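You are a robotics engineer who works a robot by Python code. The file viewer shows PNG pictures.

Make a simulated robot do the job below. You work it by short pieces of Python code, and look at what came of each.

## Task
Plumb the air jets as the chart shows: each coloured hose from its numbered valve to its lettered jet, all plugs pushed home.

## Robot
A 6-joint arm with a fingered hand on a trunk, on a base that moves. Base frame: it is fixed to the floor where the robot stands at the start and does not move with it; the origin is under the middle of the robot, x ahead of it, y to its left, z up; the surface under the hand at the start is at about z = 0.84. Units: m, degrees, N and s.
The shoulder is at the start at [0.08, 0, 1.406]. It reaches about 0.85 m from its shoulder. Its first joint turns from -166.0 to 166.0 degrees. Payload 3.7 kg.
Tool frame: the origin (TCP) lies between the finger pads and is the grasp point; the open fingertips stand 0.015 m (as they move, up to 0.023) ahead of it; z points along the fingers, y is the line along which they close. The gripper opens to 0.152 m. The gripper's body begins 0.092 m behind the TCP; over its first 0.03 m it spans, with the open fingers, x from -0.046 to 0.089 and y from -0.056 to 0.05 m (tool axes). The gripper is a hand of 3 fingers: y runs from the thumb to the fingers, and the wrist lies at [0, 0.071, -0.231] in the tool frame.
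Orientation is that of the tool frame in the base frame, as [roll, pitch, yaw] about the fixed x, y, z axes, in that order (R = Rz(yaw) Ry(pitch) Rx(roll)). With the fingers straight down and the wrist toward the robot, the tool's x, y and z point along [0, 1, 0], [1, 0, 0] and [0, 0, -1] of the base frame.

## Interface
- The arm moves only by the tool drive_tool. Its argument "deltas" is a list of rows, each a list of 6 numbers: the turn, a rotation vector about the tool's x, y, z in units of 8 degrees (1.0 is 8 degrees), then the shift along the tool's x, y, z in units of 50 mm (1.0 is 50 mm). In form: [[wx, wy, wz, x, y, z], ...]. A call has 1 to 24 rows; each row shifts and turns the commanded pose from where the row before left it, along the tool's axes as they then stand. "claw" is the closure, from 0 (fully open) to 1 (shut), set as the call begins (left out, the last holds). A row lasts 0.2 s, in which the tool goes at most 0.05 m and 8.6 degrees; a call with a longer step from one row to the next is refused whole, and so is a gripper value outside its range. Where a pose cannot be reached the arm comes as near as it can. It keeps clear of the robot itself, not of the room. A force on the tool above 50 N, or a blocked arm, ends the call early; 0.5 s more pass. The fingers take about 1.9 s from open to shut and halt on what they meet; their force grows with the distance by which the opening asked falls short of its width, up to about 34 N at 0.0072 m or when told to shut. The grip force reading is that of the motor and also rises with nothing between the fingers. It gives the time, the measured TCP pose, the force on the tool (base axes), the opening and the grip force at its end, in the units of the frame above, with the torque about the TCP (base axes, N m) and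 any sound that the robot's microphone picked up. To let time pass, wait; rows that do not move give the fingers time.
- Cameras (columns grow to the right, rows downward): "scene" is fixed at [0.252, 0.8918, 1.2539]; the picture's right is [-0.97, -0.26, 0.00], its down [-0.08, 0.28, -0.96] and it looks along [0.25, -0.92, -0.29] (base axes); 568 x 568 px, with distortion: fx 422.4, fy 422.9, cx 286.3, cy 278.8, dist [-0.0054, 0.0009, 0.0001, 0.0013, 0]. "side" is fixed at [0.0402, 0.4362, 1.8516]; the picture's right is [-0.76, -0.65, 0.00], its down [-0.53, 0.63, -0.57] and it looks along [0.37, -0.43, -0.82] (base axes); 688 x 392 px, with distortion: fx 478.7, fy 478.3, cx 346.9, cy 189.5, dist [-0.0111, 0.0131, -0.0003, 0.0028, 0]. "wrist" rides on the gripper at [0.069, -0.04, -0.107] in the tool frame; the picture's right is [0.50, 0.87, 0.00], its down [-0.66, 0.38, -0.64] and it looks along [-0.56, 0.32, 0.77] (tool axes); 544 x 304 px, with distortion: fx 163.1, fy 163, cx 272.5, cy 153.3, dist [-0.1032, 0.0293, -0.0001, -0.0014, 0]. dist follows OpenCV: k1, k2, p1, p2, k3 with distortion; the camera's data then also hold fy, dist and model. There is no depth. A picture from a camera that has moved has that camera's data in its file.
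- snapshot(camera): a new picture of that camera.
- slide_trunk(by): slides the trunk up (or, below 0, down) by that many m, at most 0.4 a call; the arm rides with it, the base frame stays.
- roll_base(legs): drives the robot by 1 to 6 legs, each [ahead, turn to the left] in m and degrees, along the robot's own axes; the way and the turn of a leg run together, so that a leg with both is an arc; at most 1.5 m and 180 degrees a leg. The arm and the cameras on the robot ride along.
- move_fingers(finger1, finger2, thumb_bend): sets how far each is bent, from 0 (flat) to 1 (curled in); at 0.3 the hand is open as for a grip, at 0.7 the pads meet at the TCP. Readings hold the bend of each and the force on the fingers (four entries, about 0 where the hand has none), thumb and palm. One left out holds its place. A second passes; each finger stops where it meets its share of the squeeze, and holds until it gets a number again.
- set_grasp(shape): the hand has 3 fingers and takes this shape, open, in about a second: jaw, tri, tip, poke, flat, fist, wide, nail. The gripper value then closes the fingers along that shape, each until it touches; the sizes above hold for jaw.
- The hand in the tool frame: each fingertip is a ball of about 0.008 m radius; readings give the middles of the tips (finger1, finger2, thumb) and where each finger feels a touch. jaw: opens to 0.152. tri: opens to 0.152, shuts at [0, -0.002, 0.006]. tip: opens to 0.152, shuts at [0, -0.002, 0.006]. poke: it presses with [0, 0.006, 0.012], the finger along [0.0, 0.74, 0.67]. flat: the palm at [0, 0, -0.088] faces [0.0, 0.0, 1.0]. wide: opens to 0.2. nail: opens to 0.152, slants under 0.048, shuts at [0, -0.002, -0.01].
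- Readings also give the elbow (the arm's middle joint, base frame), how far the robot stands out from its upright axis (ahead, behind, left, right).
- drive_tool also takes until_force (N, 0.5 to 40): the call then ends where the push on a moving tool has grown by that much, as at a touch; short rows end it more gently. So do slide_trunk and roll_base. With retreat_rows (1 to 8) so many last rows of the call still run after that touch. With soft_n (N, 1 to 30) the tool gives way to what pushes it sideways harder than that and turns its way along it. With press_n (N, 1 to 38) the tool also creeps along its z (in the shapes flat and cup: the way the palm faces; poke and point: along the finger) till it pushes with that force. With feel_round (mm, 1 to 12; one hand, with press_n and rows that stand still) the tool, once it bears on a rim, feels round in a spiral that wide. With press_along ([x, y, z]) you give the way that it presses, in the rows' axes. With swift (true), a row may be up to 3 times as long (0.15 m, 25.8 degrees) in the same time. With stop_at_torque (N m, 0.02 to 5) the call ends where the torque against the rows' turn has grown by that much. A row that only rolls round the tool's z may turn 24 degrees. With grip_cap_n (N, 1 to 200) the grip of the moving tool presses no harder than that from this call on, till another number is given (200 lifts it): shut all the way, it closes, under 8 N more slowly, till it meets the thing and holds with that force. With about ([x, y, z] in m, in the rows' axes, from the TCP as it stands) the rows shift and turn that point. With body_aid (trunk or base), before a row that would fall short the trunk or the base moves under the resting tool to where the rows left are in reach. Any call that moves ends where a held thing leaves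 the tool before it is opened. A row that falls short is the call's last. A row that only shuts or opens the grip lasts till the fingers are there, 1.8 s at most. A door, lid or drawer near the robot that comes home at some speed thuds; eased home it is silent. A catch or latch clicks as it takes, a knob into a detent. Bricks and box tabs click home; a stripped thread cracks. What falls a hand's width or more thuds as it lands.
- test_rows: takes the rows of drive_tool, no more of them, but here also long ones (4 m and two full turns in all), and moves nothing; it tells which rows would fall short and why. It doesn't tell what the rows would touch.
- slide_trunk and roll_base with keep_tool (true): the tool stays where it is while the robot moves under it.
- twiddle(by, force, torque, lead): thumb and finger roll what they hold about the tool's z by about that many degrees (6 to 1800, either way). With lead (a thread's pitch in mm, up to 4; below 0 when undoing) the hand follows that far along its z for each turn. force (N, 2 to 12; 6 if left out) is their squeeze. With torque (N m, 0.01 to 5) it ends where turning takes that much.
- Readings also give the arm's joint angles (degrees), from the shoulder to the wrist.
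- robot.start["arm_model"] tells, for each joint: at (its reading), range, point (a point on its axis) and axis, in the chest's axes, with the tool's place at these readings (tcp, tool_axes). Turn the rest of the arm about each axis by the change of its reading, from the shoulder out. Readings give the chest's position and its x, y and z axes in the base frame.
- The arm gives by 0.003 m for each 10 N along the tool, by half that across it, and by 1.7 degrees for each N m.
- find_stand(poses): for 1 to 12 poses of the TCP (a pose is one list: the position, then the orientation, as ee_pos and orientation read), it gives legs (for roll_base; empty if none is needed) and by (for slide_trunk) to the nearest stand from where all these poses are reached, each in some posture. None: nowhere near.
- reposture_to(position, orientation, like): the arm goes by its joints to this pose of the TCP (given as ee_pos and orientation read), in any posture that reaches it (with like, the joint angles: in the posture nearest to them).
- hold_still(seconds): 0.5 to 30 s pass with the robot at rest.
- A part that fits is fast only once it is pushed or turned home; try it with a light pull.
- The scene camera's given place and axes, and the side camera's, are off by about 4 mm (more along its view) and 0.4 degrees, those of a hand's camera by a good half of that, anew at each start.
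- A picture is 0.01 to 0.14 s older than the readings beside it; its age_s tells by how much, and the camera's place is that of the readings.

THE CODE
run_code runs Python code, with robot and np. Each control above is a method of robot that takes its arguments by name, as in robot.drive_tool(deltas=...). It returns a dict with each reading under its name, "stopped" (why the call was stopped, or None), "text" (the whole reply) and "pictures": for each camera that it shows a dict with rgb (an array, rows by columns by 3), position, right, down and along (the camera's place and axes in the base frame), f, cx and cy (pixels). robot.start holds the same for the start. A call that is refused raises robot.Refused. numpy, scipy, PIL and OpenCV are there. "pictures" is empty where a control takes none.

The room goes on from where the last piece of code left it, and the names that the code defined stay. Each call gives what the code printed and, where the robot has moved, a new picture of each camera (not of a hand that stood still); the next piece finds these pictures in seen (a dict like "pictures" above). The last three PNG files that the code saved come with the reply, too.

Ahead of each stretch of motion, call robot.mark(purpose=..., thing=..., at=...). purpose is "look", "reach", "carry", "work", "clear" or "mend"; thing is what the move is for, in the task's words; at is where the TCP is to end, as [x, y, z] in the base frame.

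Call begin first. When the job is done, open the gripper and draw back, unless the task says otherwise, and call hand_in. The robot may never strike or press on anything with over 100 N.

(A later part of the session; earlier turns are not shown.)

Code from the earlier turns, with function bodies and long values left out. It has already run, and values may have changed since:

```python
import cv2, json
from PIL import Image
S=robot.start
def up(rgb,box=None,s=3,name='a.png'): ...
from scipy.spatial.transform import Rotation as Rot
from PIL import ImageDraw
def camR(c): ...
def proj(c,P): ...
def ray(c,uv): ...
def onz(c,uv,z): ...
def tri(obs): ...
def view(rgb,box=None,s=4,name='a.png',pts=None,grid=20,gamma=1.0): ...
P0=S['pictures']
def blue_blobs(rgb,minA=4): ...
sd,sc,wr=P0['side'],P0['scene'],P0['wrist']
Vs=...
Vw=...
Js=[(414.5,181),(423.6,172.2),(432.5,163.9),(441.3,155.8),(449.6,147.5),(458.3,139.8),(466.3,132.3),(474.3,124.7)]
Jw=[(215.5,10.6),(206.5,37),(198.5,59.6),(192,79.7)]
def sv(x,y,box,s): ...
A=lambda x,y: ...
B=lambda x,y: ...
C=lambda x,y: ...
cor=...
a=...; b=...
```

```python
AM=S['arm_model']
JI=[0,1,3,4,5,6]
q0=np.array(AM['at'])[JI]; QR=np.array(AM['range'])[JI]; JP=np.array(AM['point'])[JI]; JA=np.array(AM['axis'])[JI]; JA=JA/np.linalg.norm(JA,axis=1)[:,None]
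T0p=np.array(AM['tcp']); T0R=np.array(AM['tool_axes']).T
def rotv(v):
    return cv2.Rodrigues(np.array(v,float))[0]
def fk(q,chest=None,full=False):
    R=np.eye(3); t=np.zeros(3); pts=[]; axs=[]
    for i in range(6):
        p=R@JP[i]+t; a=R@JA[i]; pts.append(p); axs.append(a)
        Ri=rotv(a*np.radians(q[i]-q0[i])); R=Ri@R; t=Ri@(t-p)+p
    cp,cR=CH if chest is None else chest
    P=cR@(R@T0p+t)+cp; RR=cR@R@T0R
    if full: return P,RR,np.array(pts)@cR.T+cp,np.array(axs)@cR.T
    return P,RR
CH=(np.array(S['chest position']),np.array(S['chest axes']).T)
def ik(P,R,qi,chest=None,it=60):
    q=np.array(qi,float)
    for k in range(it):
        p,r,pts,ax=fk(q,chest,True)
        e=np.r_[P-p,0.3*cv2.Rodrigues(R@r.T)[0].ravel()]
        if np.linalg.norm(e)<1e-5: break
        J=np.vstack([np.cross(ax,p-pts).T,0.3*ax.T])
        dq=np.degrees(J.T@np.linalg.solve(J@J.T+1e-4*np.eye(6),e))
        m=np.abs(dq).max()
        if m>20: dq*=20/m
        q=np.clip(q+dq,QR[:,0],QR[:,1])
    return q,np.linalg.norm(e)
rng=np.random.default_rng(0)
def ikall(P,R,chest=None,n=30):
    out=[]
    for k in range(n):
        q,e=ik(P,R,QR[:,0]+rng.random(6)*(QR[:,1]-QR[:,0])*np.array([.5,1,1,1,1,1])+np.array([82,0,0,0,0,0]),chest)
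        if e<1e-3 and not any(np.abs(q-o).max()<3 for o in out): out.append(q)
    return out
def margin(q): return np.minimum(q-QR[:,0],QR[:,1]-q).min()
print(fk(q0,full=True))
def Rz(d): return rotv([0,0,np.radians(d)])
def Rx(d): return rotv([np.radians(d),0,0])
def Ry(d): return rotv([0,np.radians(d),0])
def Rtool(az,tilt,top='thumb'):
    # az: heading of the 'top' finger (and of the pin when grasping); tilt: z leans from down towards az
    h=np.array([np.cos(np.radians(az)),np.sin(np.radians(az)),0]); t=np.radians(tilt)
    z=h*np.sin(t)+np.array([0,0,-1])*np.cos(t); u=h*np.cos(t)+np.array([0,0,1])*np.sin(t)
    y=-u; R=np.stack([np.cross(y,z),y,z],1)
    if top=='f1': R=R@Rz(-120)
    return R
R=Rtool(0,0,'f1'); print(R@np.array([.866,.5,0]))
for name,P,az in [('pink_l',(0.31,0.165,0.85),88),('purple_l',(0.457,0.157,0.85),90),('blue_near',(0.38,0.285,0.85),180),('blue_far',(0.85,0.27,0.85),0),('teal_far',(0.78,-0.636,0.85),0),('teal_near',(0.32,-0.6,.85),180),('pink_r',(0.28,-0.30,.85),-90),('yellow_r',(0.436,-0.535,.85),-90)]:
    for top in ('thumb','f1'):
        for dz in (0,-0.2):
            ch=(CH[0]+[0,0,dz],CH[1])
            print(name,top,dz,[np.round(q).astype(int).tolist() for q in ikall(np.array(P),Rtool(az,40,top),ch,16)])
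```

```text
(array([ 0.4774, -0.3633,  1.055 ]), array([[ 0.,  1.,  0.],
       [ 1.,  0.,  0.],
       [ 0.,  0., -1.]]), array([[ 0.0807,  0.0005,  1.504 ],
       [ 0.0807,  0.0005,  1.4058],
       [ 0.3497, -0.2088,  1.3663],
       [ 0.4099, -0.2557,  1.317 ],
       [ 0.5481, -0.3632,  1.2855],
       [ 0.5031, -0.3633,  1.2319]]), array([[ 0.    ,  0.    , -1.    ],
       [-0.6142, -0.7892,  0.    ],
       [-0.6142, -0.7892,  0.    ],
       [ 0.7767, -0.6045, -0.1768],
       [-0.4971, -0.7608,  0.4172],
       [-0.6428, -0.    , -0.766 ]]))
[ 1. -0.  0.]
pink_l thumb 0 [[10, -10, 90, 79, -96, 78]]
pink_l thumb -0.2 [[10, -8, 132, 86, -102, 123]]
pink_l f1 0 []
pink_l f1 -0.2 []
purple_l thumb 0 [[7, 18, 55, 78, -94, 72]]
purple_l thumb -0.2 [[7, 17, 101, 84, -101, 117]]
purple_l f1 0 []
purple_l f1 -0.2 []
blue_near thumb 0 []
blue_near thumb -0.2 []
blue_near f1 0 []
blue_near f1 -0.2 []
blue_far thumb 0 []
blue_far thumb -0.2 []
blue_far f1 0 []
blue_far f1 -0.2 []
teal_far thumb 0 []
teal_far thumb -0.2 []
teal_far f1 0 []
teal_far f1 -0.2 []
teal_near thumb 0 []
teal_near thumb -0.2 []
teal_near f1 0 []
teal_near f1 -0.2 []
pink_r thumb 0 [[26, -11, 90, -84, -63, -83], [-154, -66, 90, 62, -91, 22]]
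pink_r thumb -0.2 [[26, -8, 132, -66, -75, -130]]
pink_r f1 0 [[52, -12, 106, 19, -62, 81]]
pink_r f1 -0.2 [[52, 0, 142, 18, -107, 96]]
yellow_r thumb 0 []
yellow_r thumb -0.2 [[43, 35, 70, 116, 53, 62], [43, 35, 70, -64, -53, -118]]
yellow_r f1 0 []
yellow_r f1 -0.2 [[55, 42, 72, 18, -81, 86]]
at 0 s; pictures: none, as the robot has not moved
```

```python
import time
def ik_an(P,R,chest=None,lim=True):
    # all solutions by numeric polish from wrist-centre geometry
    cp,cR=CH if chest is None else chest
    out=[]
    W=cR.T@(P+R@WOFF-cp); Rl=cR.T@R
    d=W-JP[1]; base=-np.degrees(np.arctan2(d[1],d[0])); rho=np.hypot(d[0],d[1])
    D=np.hypot(rho,d[2])
    c=(D*D-L1*L1-L2*L2)/(2*L1*L2)
    if abs(c)>1: return out
    for sg in (1,):
      be=sg*np.arccos(c)
      el=np.arctan2(d[2],rho)+np.arctan2(L2*np.sin(be),L1+L2*np.cos(be))
      q=np.array([q0[0]+(base-az0),q0[1]+np.degrees(el-el0),q0[2]+np.degrees(be-be0),0,0,0.])
      Rr=np.eye(3)
      for i in range(3): Rr=Rr@rotv(JA[i]*np.radians(q[i]-q0[i]))
      M=Rr.T@Rl@T0R.T  # = R4 R5 R6
      a,b,cc=JA[3],JA[4],JA[5]; v=M@cc
      # solve a.(R5 cc)=a.v
      k0=(a@b)*(b@cc); A_=a@cc-k0; B_=a@np.cross(b,cc); r=np.hypot(A_,B_); w=(a@v-k0)/r
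      if abs(w)>1: continue
      for s in (1,-1):
        t5=np.arctan2(B_,A_)+s*np.arccos(w); u=rotv(b*t5)@cc
        up_=u-a*(a@u); vp=v-a*(a@v); t4=np.arctan2(a@np.cross(up_,vp),up_@vp)
        R6=rotv(b*t5).T@rotv(a*t4).T@M; t6=cv2.Rodrigues(R6)[0].ravel()@cc
        qq=q.copy(); qq[3:]=(q0[3:]+np.degrees([t4,t5,t6])+180)%360-180
        if not lim or margin(qq)>=0: out.append(qq)
    return out
WOFF=T0R.T@(JP[4]-T0p); print(WOFF)
e1=JP[2]-JP[1]; e2=JP[4]-JP[2]; L1=np.linalg.norm(e1); L2=np.linalg.norm(e2)
el0=np.arctan2(e1[2],np.hypot(*e1[:2])); be0=el0-np.arctan2(e2[2],np.hypot(*e2[:2])); az0=-np.degrees(np.arctan2(e1[1],e1[0]))
print(L1,L2,np.degrees(el0),np.degrees(be0),az0)
print(ik_an(np.array([0.31,0.165,0.85]),Rtool(88,40)))
def best(P,R,dzs=np.arange(-0.45,0.071,0.05),xy=(0,0)):
    r=[]
    for dz in dzs:
        ch=(np.array([xy[0],xy[1],1.4057+dz]),np.eye(3))
        m=max([margin(q) for q in ik_an(P,R,ch)],default=-1)
        r.append(m)
    return np.array(r)
dzs=np.arange(-0.45,0.071,0.05)
for tilt,tops in ((40,('thumb','f1')),(0,('thumb',))):
  for top in tops:
    print(tilt,top)
    for d in (0.15,0.25,0.35,0.45,0.55,0.65,0.75):
        row=''
        for az in range(-180,180,30):
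            m=best(np.array([0.08+d,0,0.85 if tilt else 0.9]),Rtool(az,tilt,top)); ok=dzs[m>3]
            row+=' %4d:'%az+('%+.2f..%+.2f'%(ok.min(),ok.max()) if len(ok) else '    --      ')
        print(d,row)
```

```text
[ 0.0001  0.0707 -0.2305]
0.34311476214234793 0.2640654464332659 -6.610652178589448 11.20676653919645 37.8853042926734
[array([   9.6402,   54.3044,   67.1174,   85.3241, -101.6728,  120.2802])]
40 thumb
0.15  -180:    --       -150:    --       -120:-0.35..-0.30  -90:-0.35..-0.25  -60:-0.35..-0.10  -30:-0.30..-0.25    0:    --         30:-0.30..-0.25   60:-0.35..-0.10   90:-0.35..-0.25  120:-0.35..-0.30  150:    --      
0.25  -180:    --       -150:    --       -120:-0.35..-0.35  -90:-0.35..-0.15  -60:-0.35..+0.05  -30:-0.30..+0.05    0:    --         30:-0.30..+0.05   60:-0.35..+0.05   90:-0.35..-0.15  120:-0.35..-0.35  150:    --      
0.35  -180:    --       -150:    --       -120:    --        -90:-0.40..-0.20  -60:-0.35..+0.05  -30:-0.20..+0.05    0:    --         30:-0.20..+0.05   60:-0.35..+0.05   90:-0.40..-0.20  120:    --        150:    --      
0.45  -180:    --       -150:    --       -120:    --        -90:-0.35..-0.10  -60:-0.35..-0.00  -30:-0.10..+0.05    0:    --         30:-0.10..+0.05   60:-0.35..-0.00   90:-0.35..-0.10  120:    --        150:    --      
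0.55  -180:    --       -150:    --       -120:    --        -90:-0.30..-0.30  -60:-0.30..-0.10  -30:-0.15..-0.00    0:    --         30:-0.15..-0.00   60:-0.30..-0.10   90:-0.30..-0.30  120:    --        150:    --      
0.65  -180:    --       -150:    --       -120:    --        -90:    --        -60:-0.45..-0.25  -30:-0.30..-0.10    0:    --         30:-0.30..-0.10   60:-0.45..-0.25   90:    --        120:    --        150:    --      
0.75  -180:    --       -150:    --       -120:    --        -90:    --        -60:    --        -30:-0.45..-0.30    0:    --         30:-0.45..-0.30   60:    --         90:    --        120:    --        150:    --      
40 f1
0.15  -180:-0.25..-0.25 -150:-0.25..-0.25 -120:-0.30..-0.30  -90:    --        -60:+0.05..+0.05  -30:-0.00..+0.05    0:    --         30:    --         60:    --         90:    --        120:    --        150:-0.25..-0.25
0.25  -180:    --       -150:    --       -120:    --        -90:+0.05..+0.05  -60:+0.05..+0.05  -30:+0.05..+0.05    0:    --         30:-0.30..-0.20   60:    --         90:    --        120:    --        150:    --      
0.35  -180:-0.00..-0.00 -150:-0.00..+0.05 -120:    --        -90:-0.00..+0.05  -60:-0.00..+0.05  -30:+0.05..+0.05    0:    --         30:    --         60:-0.30..-0.30   90:+0.05..+0.05  120:    --        150:-0.00..-0.00
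0.45  -180:-0.20..-0.20 -150:-0.15..-0.10 -120:-0.10..-0.00  -90:-0.05..+0.05  -60:-0.00..+0.05  -30:-0.00..+0.05    0:+0.05..+0.05   30:+0.05..+0.05   60:    --         90:    --        120:    --        150:    --      
0.55  -180:    --       -150:    --       -120:-0.45..-0.30  -90:-0.20..-0.05  -60:-0.10..+0.05  -30:-0.05..+0.05    0:-0.05..+0.05   30:-0.05..-0.05   60:    --         90:    --        120:    --        150:    --      
0.65  -180:    --       -150:    --       -120:    --        -90:-0.40..-0.35  -60:-0.30..-0.10  -30:-0.20..-0.05    0:-0.20..-0.10   30:-0.25..-0.25   60:    --         90:    --        120:    --        150:    --      
0.75  -180:    --       -150:    --       -120:    --        -90:    --        -60:    --        -30:    --          0:    --         30:    --         60:    --         90:    --        120:    --        150:    --      
0 thumb
0.15  -180:    --       -150:    --       -120:-0.20..-0.10  -90:-0.20..-0.15  -60:    --        -30:    --          0:    --         30:    --         60:    --         90:-0.20..-0.15  120:-0.20..-0.10  150:    --      
0.25  -180:    --       -150:    --       -120:-0.20..-0.15  -90:-0.20..-0.20  -60:    --        -30:    --          0:    --         30:    --         60:    --         90:-0.20..-0.20  120:-0.20..-0.15  150:    --      
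0.35  -180:    --       -150:    --       -120:    --        -90:    --        -60:    --        -30:    --          0:    --         30:    --         60:    --         90:    --        120:    --        150:    --      
0.45  -180:    --       -150:    --       -120:+0.05..+0.05  -90:+0.05..+0.05  -60:+0.05..+0.05  -30:+0.05..+0.05    0:    --         30:+0.05..+0.05   60:+0.05..+0.05   90:+0.05..+0.05  120:+0.05..+0.05  150:    --      
0.55  -180:    --       -150:    --       -120:-0.15..-0.15  -90:-0.10..-0.05  -60:-0.10..-0.00  -30:-0.10..+0.05    0:    --         30:-0.10..+0.05   60:-0.10..-0.00   90:-0.10..-0.05  120:-0.15..-0.15  150:    --      
0.65  -180:    --       -150:    --       -120:    --        -90:    --        -60:    --        -30:-0.35..-0.20    0:    --         30:-0.35..-0.20   60:    --         90:    --        120:    --        150:    --      
0.75  -180:    --       -150:    --       -120:    --        -90:    --        -60:    --        -30:    --          0:    --         30:    --         60:    --         90:    --        120:    --        150:    --
at 0 s; pictures: none, as the robot has not moved
```

```python
def ik_an(P,R,chest=None,lim=True):
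    cp,cR=CH if chest is None else chest
    out=[]
    W=cR.T@(P+R@WOFF-cp); Rl=cR.T@R
    d=W-JP[1]; base=-np.degrees(np.arctan2(d[1],d[0])); rho=np.hypot(d[0],d[1])
    D=np.hypot(rho,d[2])
    c=(D*D-L1*L1-L2*L2)/(2*L1*L2)
    if abs(c)>1: return out
    for sg in (-1,):
      be=sg*np.arccos(c)
      el=np.arctan2(d[2],rho)+np.arctan2(L2*np.sin(be),L1+L2*np.cos(be))
      q=np.array([q0[0]+(base-az0),q0[1]+np.degrees(el-el0),q0[2]-np.degrees(be-be0),0,0,0.])
      Rr=np.eye(3)
      for i in range(3): Rr=Rr@rotv(JA[i]*np.radians(q[i]-q0[i]))
      M=Rr.T@Rl@T0R.T
      a,b,cc=JA[3],JA[4],JA[5]; v=M@cc
      k0=(a@b)*(b@cc); A_=a@cc-k0; B_=a@np.cross(b,cc); r=np.hypot(A_,B_); w=(a@v-k0)/r
      if abs(w)>1: continue
      for s in (1,-1):
        t5=np.arctan2(B_,A_)+s*np.arccos(w); u=rotv(b*t5)@cc
        up_=u-a*(a@u); vp=v-a*(a@v); t4=np.arctan2(a@np.cross(up_,vp),up_@vp)
        R6=rotv(b*t5).T@rotv(a*t4).T@M; t6=cv2.Rodrigues(R6)[0].ravel()@cc
        qq=q.copy(); qq[3:]=(q0[3:]+np.degrees([t4,t5,t6])+180)%360-180
        if not lim or margin(qq)>=0: out.append(qq)
    return out
print(ik_an(np.array([0.31,0.165,0.85]),Rtool(88,40)))
def best(P,R,dzs=np.arange(-0.35,0.071,0.05),xy=(0,0)):
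    r=[]
    for dz in dzs:
        ch=(np.array([xy[0],xy[1],1.4057+dz]),np.eye(3))
        m=-1
        for q in ik_an(P,R,ch):
            el=fk(q,ch,True)[2][2]
            if el[2]>0.95 or el[0]<0.12: m=max(m,margin(q))
        r.append(m)
    return np.array(r)
dzs=np.arange(-0.35,0.071,0.05)
for tilt,tops in ((40,('thumb','f1')),(0,('thumb',)),(-25,('thumb','f1'))):
  for top in tops:
    print(tilt,top); print('    ',''.join('%13d'%az for az in range(-180,180,30)))
    for d in (0.15,0.25,0.35,0.45,0.55,0.65,0.75):
        row=''
        for az in range(-180,180,30):
            m=best(np.array([0.08+d,0,0.85 if tilt>0 else 0.9]),Rtool(az,tilt,top)); ok=dzs[m>3]
            row+=' '+('%+.2f..%+.2f'%(ok.min(),ok.max()) if len(ok) else '    --      ')
        print(d,row)
```

```text
[array([  9.6402, -10.1068,  89.5309,  78.7196, -95.5645,  78.211 ])]
40 thumb
              -180         -150         -120          -90          -60          -30            0           30           60           90          120          150
0.15      --           --           --           --           --           --           --           --           --           --           --           --      
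0.25      --           --           --           --       -0.25..+0.05 -0.15..+0.05     --       -0.15..+0.05 -0.25..+0.05     --           --           --      
0.35      --           --           --           --       -0.15..+0.05 -0.25..+0.05     --       -0.25..+0.05 -0.15..+0.05     --           --           --      
0.45      --           --           --       -0.10..-0.10 -0.10..-0.00 -0.15..+0.05     --       -0.15..+0.05 -0.10..-0.00 -0.10..-0.10     --           --      
0.55      --           --           --       -0.30..-0.30 -0.15..-0.10 -0.10..-0.00     --       -0.10..-0.00 -0.15..-0.10 -0.30..-0.30     --           --      
0.65      --           --           --           --       -0.30..-0.25 -0.15..-0.10     --       -0.15..-0.10 -0.30..-0.25     --           --           --      
0.75      --           --           --           --           --       -0.30..-0.30     --       -0.30..-0.30     --           --           --           --      
40 f1
              -180         -150         -120          -90          -60          -30            0           30           60           90          120          150
0.15  +0.05..+0.05 -0.00..+0.05 -0.05..+0.05 -0.00..+0.05 -0.10..-0.10 -0.05..+0.05 -0.00..+0.05     --           --           --           --           --      
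0.25  -0.00..+0.05 -0.05..+0.05 -0.00..+0.05 -0.15..-0.05 -0.10..+0.05 -0.10..+0.05 -0.10..+0.05 +0.05..+0.05     --           --           --       +0.05..+0.05
0.35  -0.05..-0.00 -0.10..+0.05 -0.00..+0.05 -0.10..-0.00 -0.15..+0.05 -0.20..+0.05 -0.10..+0.05 -0.00..+0.05 +0.05..+0.05 +0.05..+0.05     --       -0.00..-0.00
0.45      --       -0.20..-0.10 -0.00..-0.00 -0.15..+0.05 -0.10..+0.05 -0.10..+0.05 -0.10..+0.05 -0.05..+0.05 -0.00..-0.00     --           --           --      
0.55      --           --           --       -0.20..-0.05 -0.15..+0.05 -0.15..+0.05 -0.15..+0.05 -0.10..-0.00     --           --           --           --      
0.65      --           --           --       -0.35..-0.30 -0.25..-0.10 -0.20..-0.05 -0.25..-0.10 -0.25..-0.25     --           --           --           --      
0.75      --           --           --           --           --           --           --           --           --           --           --           --      
0 thumb
              -180         -150         -120          -90          -60          -30            0           30           60           90          120          150
0.15      --           --           --           --       -0.00..+0.05 -0.00..+0.05     --       -0.00..+0.05 -0.00..+0.05     --           --           --      
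0.25      --           --           --       +0.05..+0.05 -0.05..+0.05 -0.05..+0.05     --       -0.05..+0.05 -0.05..+0.05 +0.05..+0.05     --           --      
0.35      --           --           --       -0.00..+0.05 -0.10..+0.05 -0.10..+0.05     --       -0.10..+0.05 -0.10..+0.05 -0.00..+0.05     --           --      
0.45      --       +0.05..+0.05 +0.05..+0.05 -0.05..+0.05 -0.15..+0.05 -0.15..+0.05     --       -0.15..+0.05 -0.15..+0.05 -0.05..+0.05 +0.05..+0.05 +0.05..+0.05
0.55      --           --           --       -0.15..-0.05 -0.25..-0.00 -0.25..+0.05     --       -0.25..+0.05 -0.25..-0.00 -0.15..-0.05     --           --      
0.65      --           --           --           --           --       -0.35..-0.15     --       -0.35..-0.15     --           --           --           --      
0.75      --           --           --           --           --           --           --           --           --           --           --           --      
-25 thumb
              -180         -150         -120          -90          -60          -30            0           30           60           90          120          150
0.15  +0.05..+0.05 +0.05..+0.05 +0.05..+0.05 -0.00..+0.05 -0.00..+0.05 -0.05..+0.05     --       -0.05..+0.05 -0.00..+0.05 -0.00..+0.05 +0.05..+0.05 +0.05..+0.05
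0.25      --           --       +0.05..+0.05 -0.00..+0.05 -0.00..+0.05 -0.05..+0.05     --       -0.05..+0.05 -0.00..+0.05 -0.00..+0.05 +0.05..+0.05     --      
0.35      --           --       +0.05..+0.05 -0.00..+0.05 -0.05..+0.05 -0.05..+0.05     --       -0.05..+0.05 -0.05..+0.05 -0.00..+0.05 +0.05..+0.05     --      
0.45  +0.05..+0.05 +0.05..+0.05 -0.00..+0.05 -0.05..+0.05 -0.10..+0.05 -0.15..+0.05     --       -0.15..+0.05 -0.10..+0.05 -0.05..+0.05 -0.00..+0.05 +0.05..+0.05
0.55  -0.00..+0.05 -0.00..-0.00 -0.05..-0.00 -0.15..-0.05 -0.25..-0.10 -0.35..-0.10     --       -0.35..-0.10 -0.25..-0.10 -0.15..-0.05 -0.05..-0.00 -0.00..-0.00
0.65      --           --           --           --           --           --           --           --           --           --           --           --      
0.75      --           --           --           --           --           --           --           --           --           --           --           --      
-25 f1
              -180         -150         -120          -90          -60          -30            0           30           60           90          120          150
0.15  -0.00..+0.05 -0.00..+0.05 -0.05..+0.05 -0.00..+0.05     --           --           --           --           --           --           --           --      
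0.25  -0.05..+0.05 -0.05..+0.05 -0.05..+0.05 -0.15..+0.05 -0.00..+0.05     --           --           --           --           --           --       -0.00..+0.05
0.35  -0.15..+0.05 -0.10..+0.05 -0.00..+0.05 -0.10..+0.05 -0.05..+0.05 +0.05..+0.05     --           --           --           --           --       -0.05..+0.05
0.45  -0.10..+0.05 -0.10..+0.05 -0.00..+0.05 -0.15..+0.05 -0.15..+0.05 -0.05..-0.05     --           --           --           --       +0.05..+0.05 -0.15..+0.05
0.55  -0.15..+0.05 -0.15..+0.05 -0.00..+0.05 -0.25..-0.00 -0.35..-0.15     --           --           --           --           --       -0.10..-0.10 -0.20..+0.05
0.65  -0.25..-0.05 -0.25..-0.00 -0.10..-0.05 -0.35..-0.25     --           --           --           --           --           --           --       -0.35..-0.15
0.75      --           --           --           --           --           --           --           --           --           --           --           --
at 0 s; pictures: none, as the robot has not moved
```

```python
view(sc['rgb'],(30,340,568,568),2.6,'a.png',grid=20,gamma=0.6)
view(sd['rgb'],(300,130,688,392),3.5,'b.png',grid=20,gamma=0.6)
view(sc['rgb'],(270,0,568,260),4,'c.png',grid=20,gamma=0.7)
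print(robot.find_stand(poses=[[0.545,-0.55,0.9,180,0,-90+30],[0.31,0.165,0.85]+list(Rot.from_matrix(Rtool(88,40)).as_euler('xyz',degrees=True))]))
```

```text
{'stopped': None, 'text': 'legs: [[0.0, -56.3], [0.2704, 0.0], [0.0, 56.3]]\nby: -0.1', 'legs': [[0.0, -56.3], [0.2704, 0.0], [0.0, 56.3]], 'by': -0.1, 'pictures': {}}
at 0 s; pictures: scene, wrist, side, a.png, b.png, c.png
```

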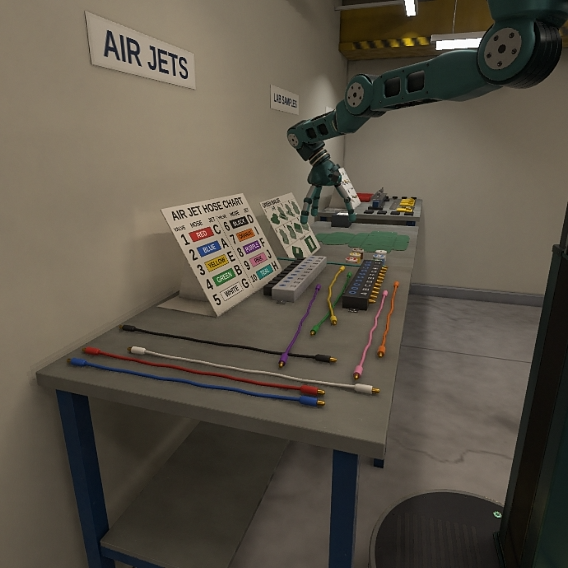

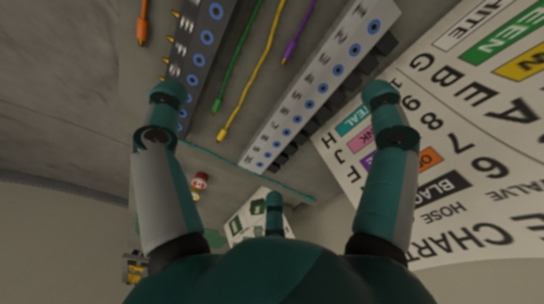

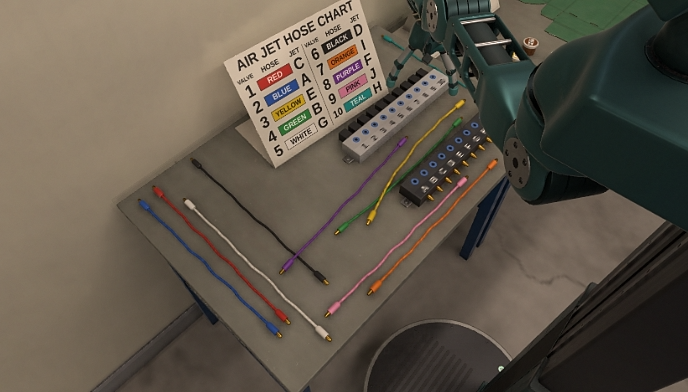

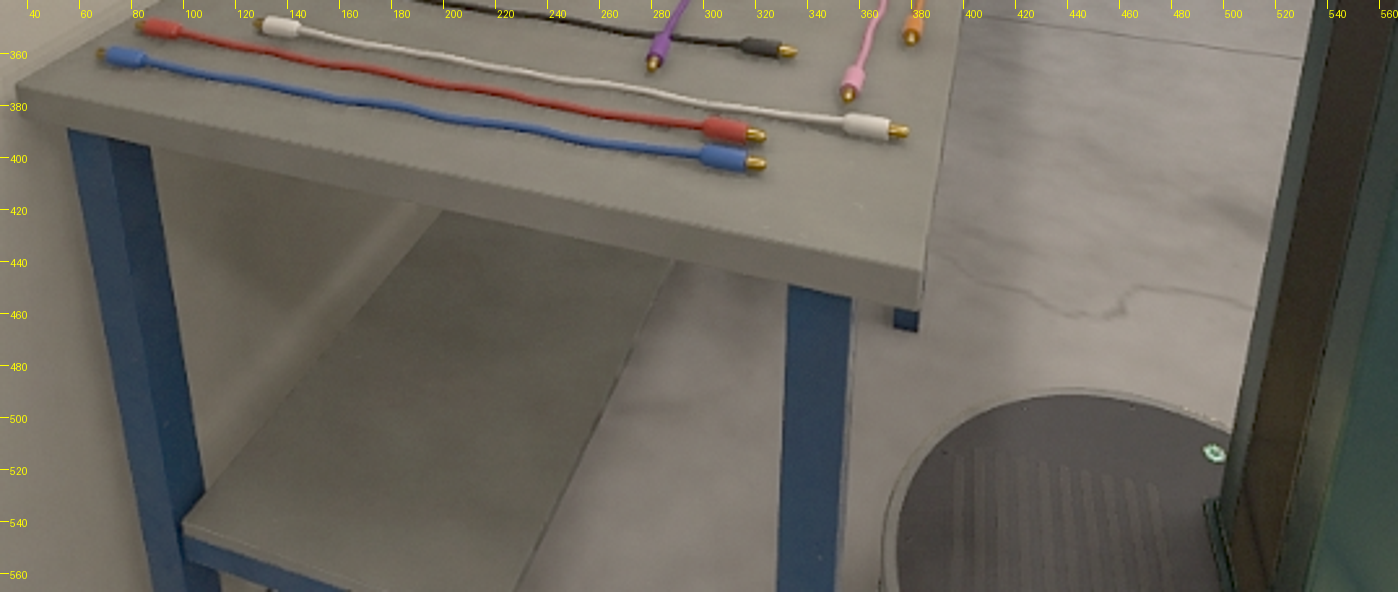

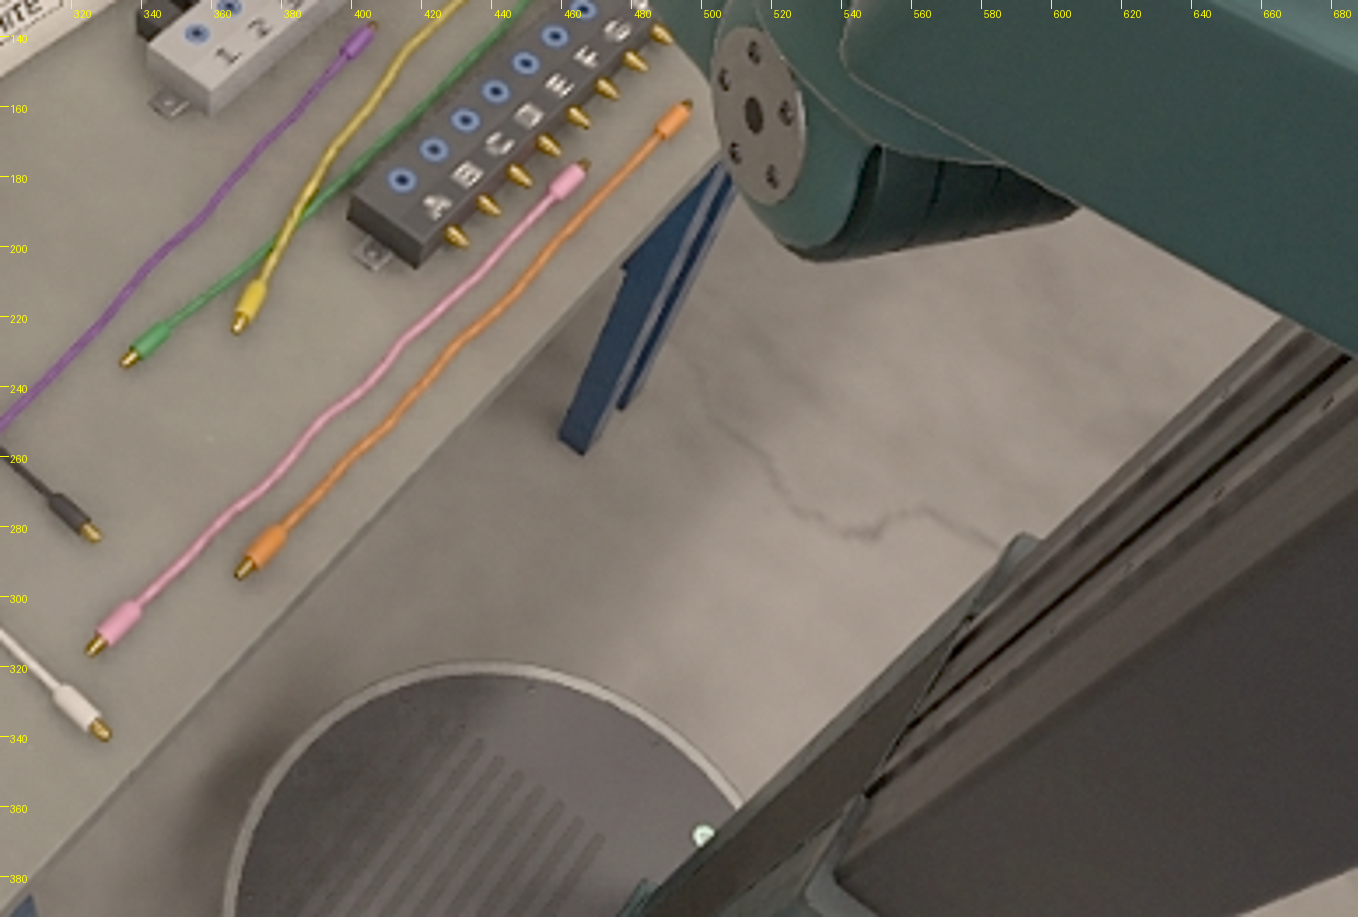

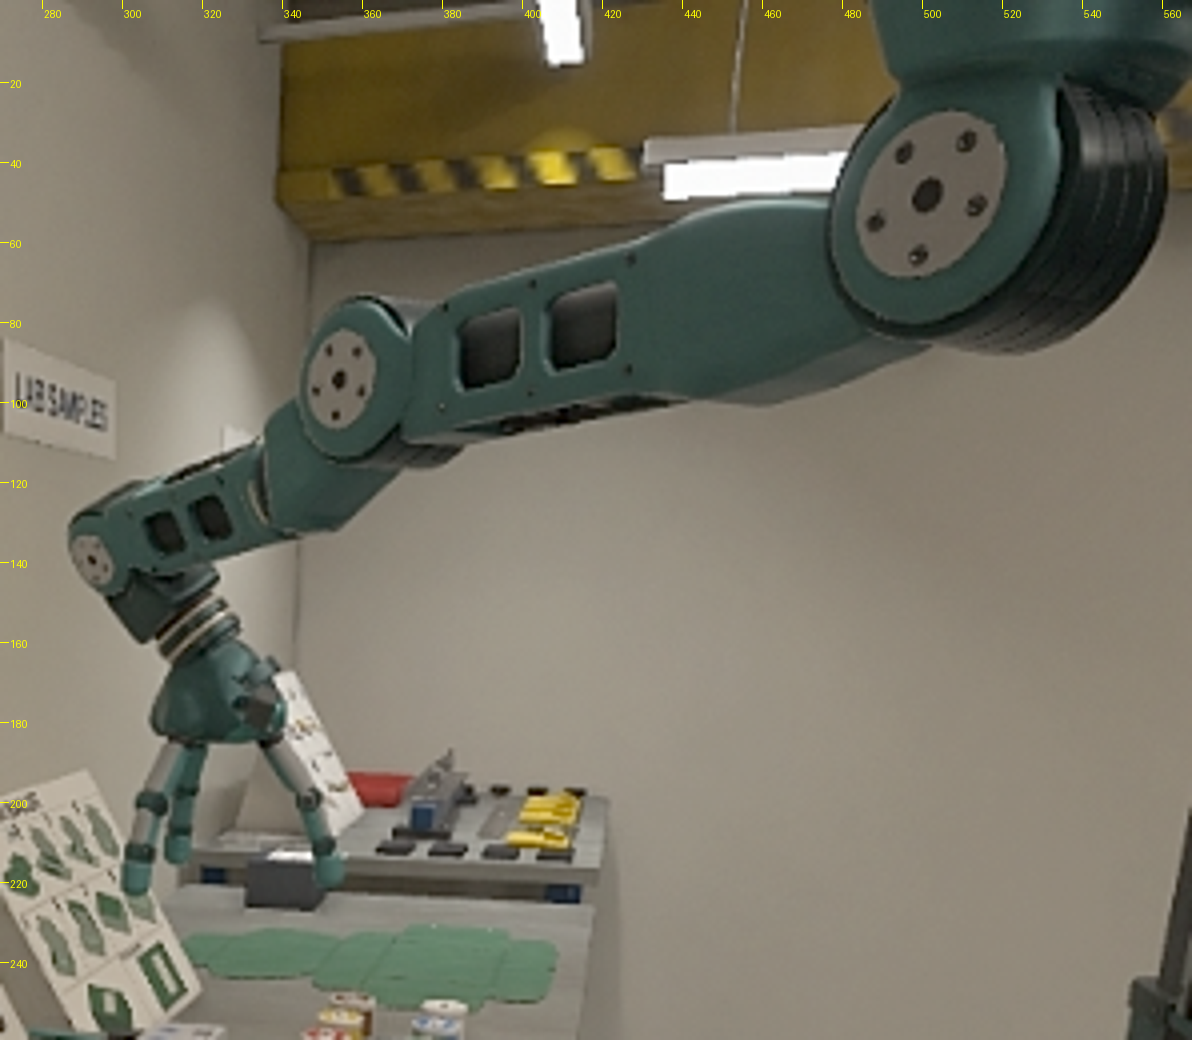

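```python
print('leg R foot',onz(sd,(466,259),0),onz(sd,(459,254),0),onz(sc,(378,466),0), 'next table leg',onz(sd,(478,246),0))
print('leg L top', onz(sc,(333,449),.80), onz(sc,(357,454),.80))
print('shelf',onz(sc,(290,440),.2),onz(sc,(229,566),.2))
for z in (0.15,0.25): print('base',z,[onz(sd,u,z) for u in [(437,318),(364,388),(511,358)]], onz(sc,(369,550),z))
print('column',tri([(sd,(592,283)),(sc,(555,245))]))
print('table corners',onz(sc,(384,443),.84),onz(sc,(37,373),.84),onz(sc,(411,270),.84),onz(wr,(119,140),.84))
V=np.array([[0.5647,-0.2197,.876]])+np.arange(10)[:,None]*np.array([-0.0020,-0.0367,0])
J=np.array([[0.365,-0.2098,.876]])+np.arange(10)[:,None]*np.array([-0.0020,-0.0367,0])
print(proj(sd,V)-Vs); print(proj(wr,V)-Vw); print(proj(sd,J[:8])-Js)
```

```text
leg R foot [ 0.2488 -0.594   0.    ] [ 0.2845 -0.5948  0.    ] [ 0.2606 -0.6026  0.    ] next table leg [ 0.2428 -0.681   0.    ]
leg L top [0.3262 0.331  0.8   ] [0.2883 0.3327 0.8   ]
shelf [ 0.5897 -0.4177  0.2   ] [0.6184 0.116  0.2   ]
base 0.15 [array([ 0.1838, -0.239 ,  0.15  ]), array([0.2336, 0.1212, 0.15  ]), array([-0.0926, -0.2865,  0.15  ])] [ 0.2647 -0.072   0.15  ]
base 0.25 [array([ 0.1753, -0.1993,  0.25  ]), array([0.2222, 0.1397, 0.25  ]), array([-0.0848, -0.244 ,  0.25  ])] [0.2635 0.0153 0.25  ]
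column (array([-0.0685, -0.1074,  1.0594]), [array([1.2, 1.5]), array([-1.7, -0.3])])
table corners [0.2491 0.3479 0.84  ] [0.9081 0.3153 0.84  ] [ 0.1987 -0.6308  0.84  ] [ 0.2035 -0.6905  0.84  ]
[[ 0.4001 -0.1525]
 [ 0.5459  0.0358]
 [ 0.4801 -0.0022]
 [ 0.7094  0.4276]
 [ 0.4406  0.4198]
 [ 0.4799  0.4691]
 [ 0.3337  0.7704]
 [ 0.3077  0.4187]
 [ 0.1077  0.6093]
 [ 0.0393  0.6376]]
[[1.7437 0.5661]
 [1.6094 0.474 ]
 [1.3575 0.5992]
 [1.4235 0.4599]
 [1.1741 0.4452]
 [1.179  0.5143]
 [0.9239 0.4053]
 [0.9924 0.2569]
 [0.9688 0.3072]
 [0.9413 0.3889]]
[[ 0.5061 -0.4454]
 [ 0.5218 -0.1569]
 [ 0.5146 -0.1594]
 [ 0.3922 -0.1603]
 [ 0.5623  0.2334]
 [ 0.1319  0.215 ]
 [ 0.2082  0.1779]
 [ 0.0976  0.416 ]]
at 0 s; pictures: none, as the robot has not moved
```

```python
def snap(cam,n=4):
    ps=[robot.snapshot(camera=cam)['pictures'][cam] for i in range(n)]
    c=dict(ps[-1]); c['rgb']=np.clip(np.mean([p['rgb'] for p in ps],0)+.5,0,255).astype(np.uint8); return c
sc0=snap('scene',8); sd0=snap('side',8); wr0=snap('wrist',8)
view(sc0['rgb'],(290,365,385,412),14,'a.png',grid=5,gamma=.8)
view(wr0['rgb'],(120,0,330,160),7,'b.png',grid=10,gamma=.8)
for P in [(0.379,0.2845,0.848),(0.386,0.2506,0.848),(0.295,0.2206,0.848)]:
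    P=np.array(P); print(proj(sc,[P,P+[-0.01,0.0005,0],P+[0,0,0.01]]))
```

```text
[[307.0975 401.4807]
 [312.8657 402.5317]
 [307.1803 396.2864]]
[[307.3258 390.2873]
 [312.8382 391.247 ]
 [307.4061 385.2792]]
[[361.1186 388.6611]
 [366.8078 389.6061]
 [361.4114 383.6798]]
at 0 s; pictures: a.png, b.png
```

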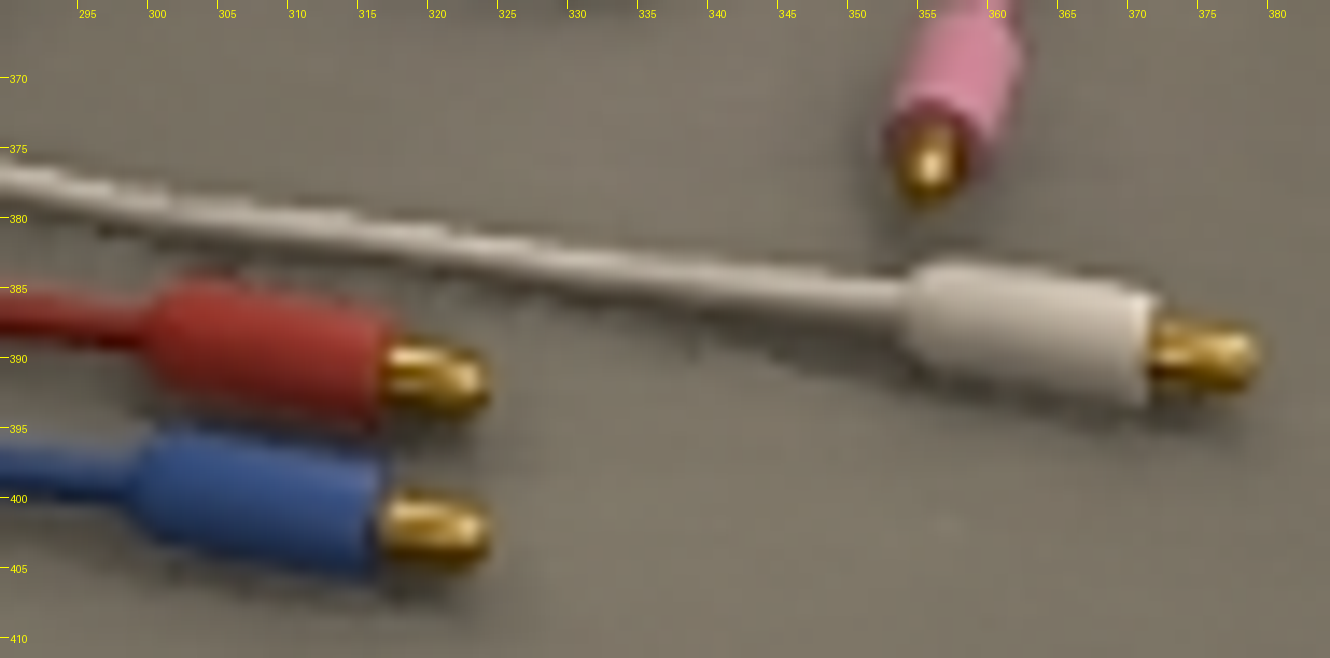

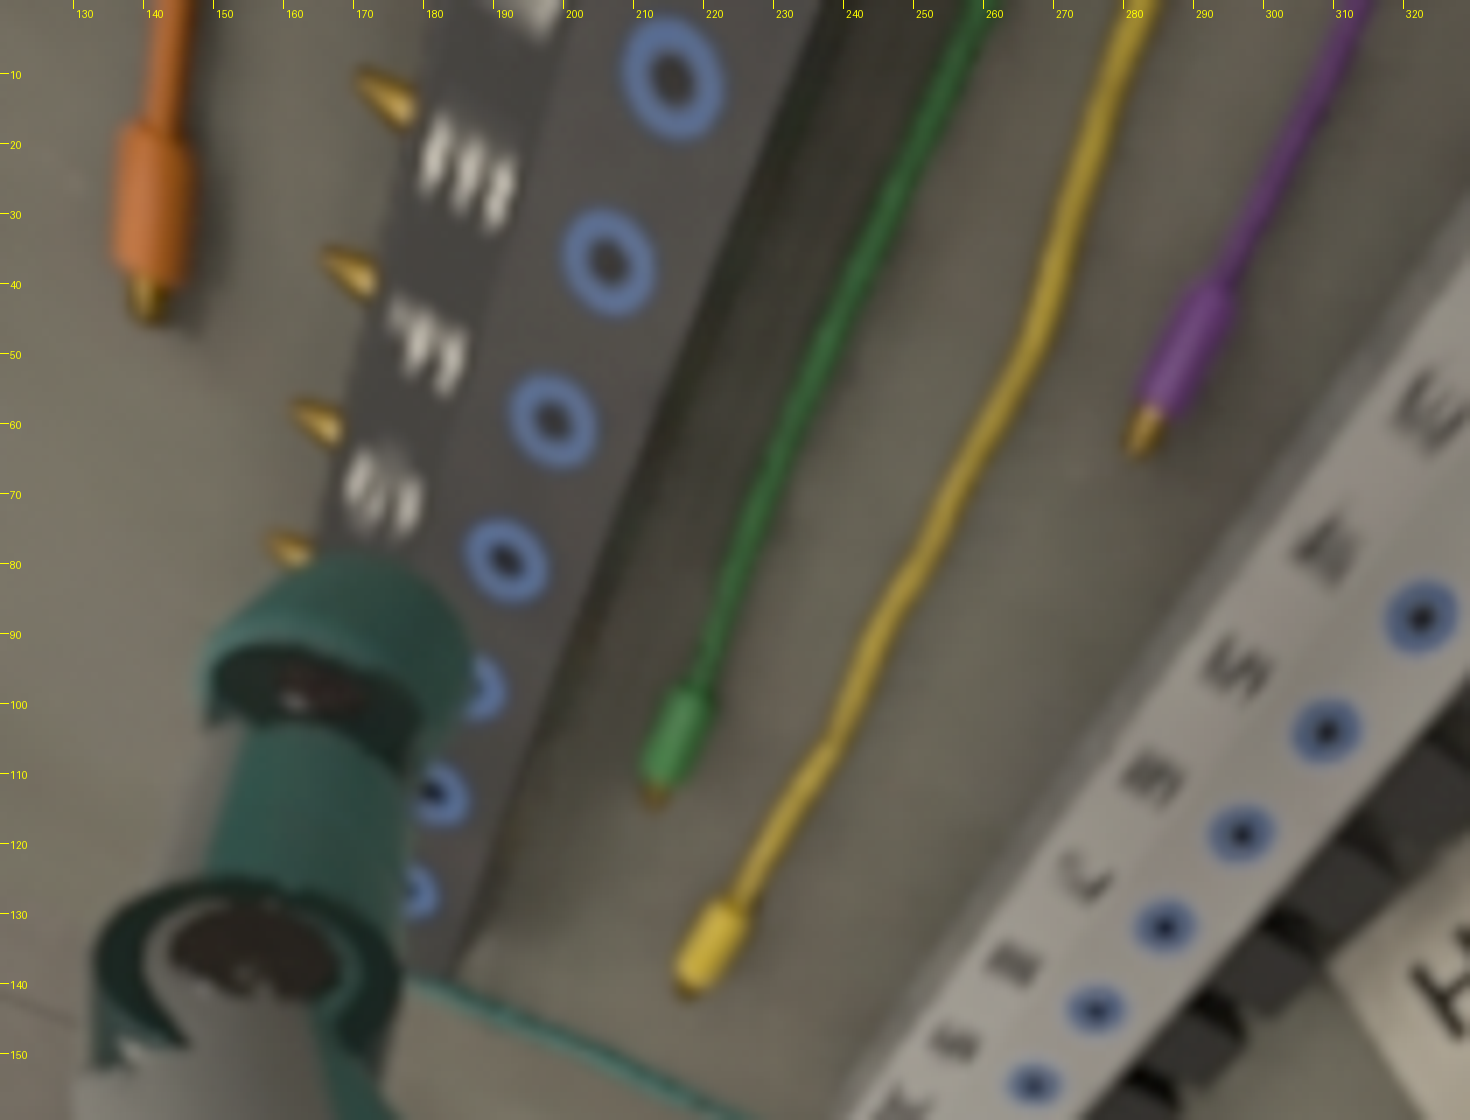

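```python
ST=dict(S)
def upd(r):
    global ST,CH
    if 'ee_pos' in r:
        ST=r; CH=(np.array(r['chest position']),np.array(r['chest axes']).T)
    return r
def cur(): return np.array(ST['ee_pos']),Rot.from_euler('xyz',ST['orientation'],degrees=True).as_matrix()
def curq(): return np.array(ST['joint angles'])[JI]
def eul(R): return Rot.from_matrix(R).as_euler('xyz',degrees=True)
def logR(R): return Rot.from_matrix(R).as_rotvec()
def rows_from(poses,start=None):
    p,R=cur() if start is None else start; rows=[]
    for P2,R2 in poses:
        rows.append([float(x) for x in np.r_[np.degrees(logR(R.T@R2))/8,R.T@(P2-p)/0.05]]); p,R=P2,R2
    return rows
def line(a,b,n):
    w=logR(a[1].T@b[1]); return [(a[0]+(b[0]-a[0])*t,a[1]@rotv(w*t)) for t in np.arange(1,n+1)/n]
def resample(dense,v=0.04,w=7.5,ease=True):
    # dense: list of poses incl. start; even steps, gentle at both ends
    c=[0]
    for a,b in zip(dense[:-1],dense[1:]): c.append(c[-1]+max(np.linalg.norm(b[0]-a[0])/v,np.degrees(np.linalg.norm(logR(a[1].T@b[1])))/w,1e-9))
    c=np.array(c); L=c[-1]
    n=max(1,int(np.ceil(L)))
    wt=np.ones(n)
    if ease and L>2: n=int(np.ceil(L+1)); wt=np.ones(n); wt[0]=wt[-1]=.5
    s=np.cumsum(wt)/wt.sum()*L; out=[]
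    for x in s:
        i=min(np.searchsorted(c,x-1e-12),len(c)-1); i=max(i,1); t=min(1,(x-c[i-1])/(c[i]-c[i-1])); a,b=dense[i-1],dense[i]
        out.append((a[0]+(b[0]-a[0])*t,a[1]@rotv(logR(a[1].T@b[1])*t)))
    return out
def through(ways,start=None,smooth=0):
    a=cur() if start is None else start; dense=[a]
    for b in ways:
        n=max(2,int(max(np.linalg.norm(b[0]-a[0])/0.005,np.degrees(np.linalg.norm(logR(a[1].T@b[1])))/2))); dense+=line(a,b,n); a=b
    if smooth:
        Pp=np.array([d[0] for d in dense])
        for k in range(smooth): Pp[1:-1]=(Pp[:-2]+Pp[2:]+2*Pp[1:-1])/4
        dense=[(p,d[1]) for p,d in zip(Pp,dense)]
    return dense
def track(poses,q=None,chest=None):
    q=curq() if q is None else q; Q=[]
    for P,R in poses:
        s=ik_an(P,R,chest,lim=False)
        if not s: Q.append(np.full(6,np.nan)); continue
        s=[x+np.r_[0,0,0,np.round((q[3:]-x[3:])/360)*360] for x in s]
        q=min(s,key=lambda x:np.abs(x-q).max()); Q.append(q)
    return np.array(Q)
def show(r):
    print('t',r['time_s'],'stop',r['stopped'],'pos',r['ee_pos'],'rpy',r['orientation'],'F',r['force'],'w',r['grip_width'],'ff',r['finger_force'],'q',r['joint angles'],'chest',r['chest position'])
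def showf(r=None):
    r=r or ST; print('bend',r['bend'],'forces',r['finger forces'],'tips',r['fingertips'],{k:v for k,v in r.items() if 'touch' in k or 'sound' in k or 'heard' in k})
def drive(poses,start=None,**kw):
    rows=rows_from(poses,start)
    for i in range(0,len(rows),24):
        r=upd(robot.drive_tool(deltas=rows[i:i+24],**kw))
        if r['stopped']: break
    show(r); return r
for nm,uv in (('rear',(293.5,40.5)),('front',(284.7,57.5)),('tip',(282,64.5))): print(nm,onz(wr0,uv,.848))
Pt=np.array([0.478,-0.29,0.93]); Rt=Rtool(-93,40)
for dz in (0.05,0,-0.05,-0.1,-0.15,-0.2):
    ch=(CH[0]+[0,0,dz],CH[1])
    print(dz,[np.round(q) for q in ik_an(Pt,Rt,ch)],[np.round(q) for q in ik_an(np.array([0.48,-0.31,0.85]),Rt,ch)])
    for az in (-120,-90,-60):
        print('     F',az,[[np.round(q).astype(int).tolist() for q in ik_an(J[5]+[0,0,0.03],Rtool(az,t),ch)] for t in (0,-20,-40)])
```

```text
rear [ 0.4757 -0.2977  0.848 ]
front [ 0.4771 -0.3269  0.848 ]
tip [ 0.479 -0.339  0.848]
0.05 [array([ 12.,  24.,  52., -82., -79., -77.])] []
     F -120 [[[47, 28, 62, -39, -79, -103]], [[56, 35, 51, -18, -78, -114]], []]
     F -90 [[[50, 22, 72, -27, -64, -134]], [[56, 37, 49, -12, -69, -143]], []]
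     F -60 [[], [], []]
0 [array([ 12.,  21.,  68., -80., -81., -91.])] [array([ 15.,  31.,  31., -86., -75., -64.])]
     F -120 [[[47, 28, 73, -38, -88, -110]], [[56, 34, 64, -18, -89, -118]], [[64, 46, 36, 0, -83, -124]]]
     F -90 [[[50, 22, 83, -26, -74, -139]], [[56, 35, 62, -11, -81, -146]], []]
     F -60 [[], [], []]
-0.05 [array([  12.,   21.,   80.,  -78.,  -83., -102.])] [array([ 15.,  24.,  56., -82., -77., -83.])]
     F -120 [[[47, 29, 82, -38, -96, -116]], [[56, 35, 73, -18, -99, -121]], [[64, 44, 52, 0, -96, -124]]]
     F -90 [[[50, 24, 91, -25, -83, -144]], [[56, 36, 71, -11, -91, -148]], [[61, 57, 25, 0, -82, -151]]]
     F -60 [[], [], []]
-0.1 [array([  12.,   22.,   89.,  -77.,  -85., -112.])] [array([ 15.,  22.,  71., -79., -79., -95.])]
     F -120 [[[47, 32, 88, -39, -103, -122]], [[56, 38, 80, -19, -107, -124]], [[64, 45, 61, 0, -106, -124]]]
     F -90 [[[50, 27, 97, -25, -91, -148]], [[56, 39, 78, -11, -100, -150]], [[61, 54, 43, 0, -97, -151]]]
     F -60 [[], [], []]
-0.15 [array([  12.,   24.,   96.,  -77.,  -87., -121.])] [array([  15.,   22.,   82.,  -77.,  -81., -106.])]
     F -120 [[[47, 36, 93, -41, -109, -128]], [], [[64, 47, 68, 0, -115, -124]]]
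     F -90 [[[50, 32, 101, -25, -100, -151]], [[56, 42, 83, -12, -108, -151]], [[61, 55, 52, 0, -107, -151]]]
     F -60 [[], [], []]
-0.2 [array([  12.,   28.,  101.,  -76.,  -89., -130.])] [array([  15.,   24.,   90.,  -76.,  -83., -116.])]
     F -120 [[], [], []]
     F -90 [[[50, 37, 104, -26, -107, -155]], [[56, 47, 85, -12, -115, -153]], [[61, 58, 57, 0, -114, -151]]]
     F -60 [[], [], []]
at 0 s; pictures: none, as the robot has not moved
```

```python
def jpath(qa,qb,n=60,chest=None): return [fk(qa+(qb-qa)*t,chest) for t in np.linspace(0,1,n)]
Pt=np.array([0.474,-0.275,0.925]); Rt=Rtool(-87,40)
qb=ik_an(Pt,Rt)[0]
dense=jpath(curq(),qb); dense[0]=cur(); dense[-1]=(Pt,Rt)
ps=resample(dense); print(len(ps)); print(np.array([p[0] for p in ps]))
print(robot.test_rows(deltas=rows_from(ps))['text'])
ps2=resample(through([(Pt,Rt)])); print(len(ps2)); print(np.round(track(ps2)))
print(robot.test_rows(deltas=rows_from(ps2))['text'])
```

```text
15
[[ 0.483  -0.3634  1.0432]
 [ 0.4932 -0.3622  1.0211]
 [ 0.5016 -0.3594  1.0008]
 [ 0.5082 -0.3553  0.9823]
 [ 0.513  -0.3501  0.9658]
 [ 0.5159 -0.3439  0.9514]
 [ 0.5171 -0.337   0.9391]
 [ 0.5164 -0.3295  0.9291]
 [ 0.5141 -0.3216  0.9213]
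 [ 0.51   -0.3133  0.9161]
 [ 0.5044 -0.3049  0.9133]
 [ 0.4974 -0.2964  0.9132]
 [ 0.4889 -0.2879  0.9159]
 [ 0.4792 -0.2793  0.9213]
 [ 0.474  -0.275   0.925 ]]
every row is in reach
fingertips at the last pose, as now bent (base frame): [[0.4, -0.251, 0.894], [0.546, -0.243, 0.894], [0.478, -0.343, 0.975]]
15
[[  37.   65.   30.  -31. -124.  -51.]
 [  35.   61.   36.  -38. -123.  -57.]
 [  32.   57.   42.  -43. -122.  -62.]
 [  30.   53.   46.  -48. -120.  -67.]
 [  28.   49.   51.  -53. -117.  -72.]
 [  26.   46.   55.  -57. -114.  -76.]
 [  23.   42.   58.  -60. -111.  -79.]
 [  21.   39.   61.  -64. -107.  -83.]
 [  19.   35.   64.  -66. -103.  -85.]
 [  17.   31.   67.  -69.  -99.  -87.]
 [  16.   28.   69.  -71.  -94.  -89.]
 [  14.   24.   71.  -74.  -89.  -91.]
 [  13.   21.   73.  -76.  -84.  -92.]
 [  11.   18.   74.  -78.  -79.  -93.]
 [  11.   16.   75.  -79.  -76.  -93.]]
would fall short: row 2, 3, 4, 6, 7, 8, 10, 12, 14 (row 2: joint 3 at its end (1 is at the shoulder); short by 0.012 m and 7.0 degrees; another posture of the arm reaches the last pose; with body_aid the robot looks for a place from which the rows are in reach)
fingertips at the last pose, as now bent (base frame): [[0.4, -0.251, 0.894], [0.546, -0.243, 0.894], [0.478, -0.343, 0.975]]
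at 0 s; pictures: scene, wrist, side
```

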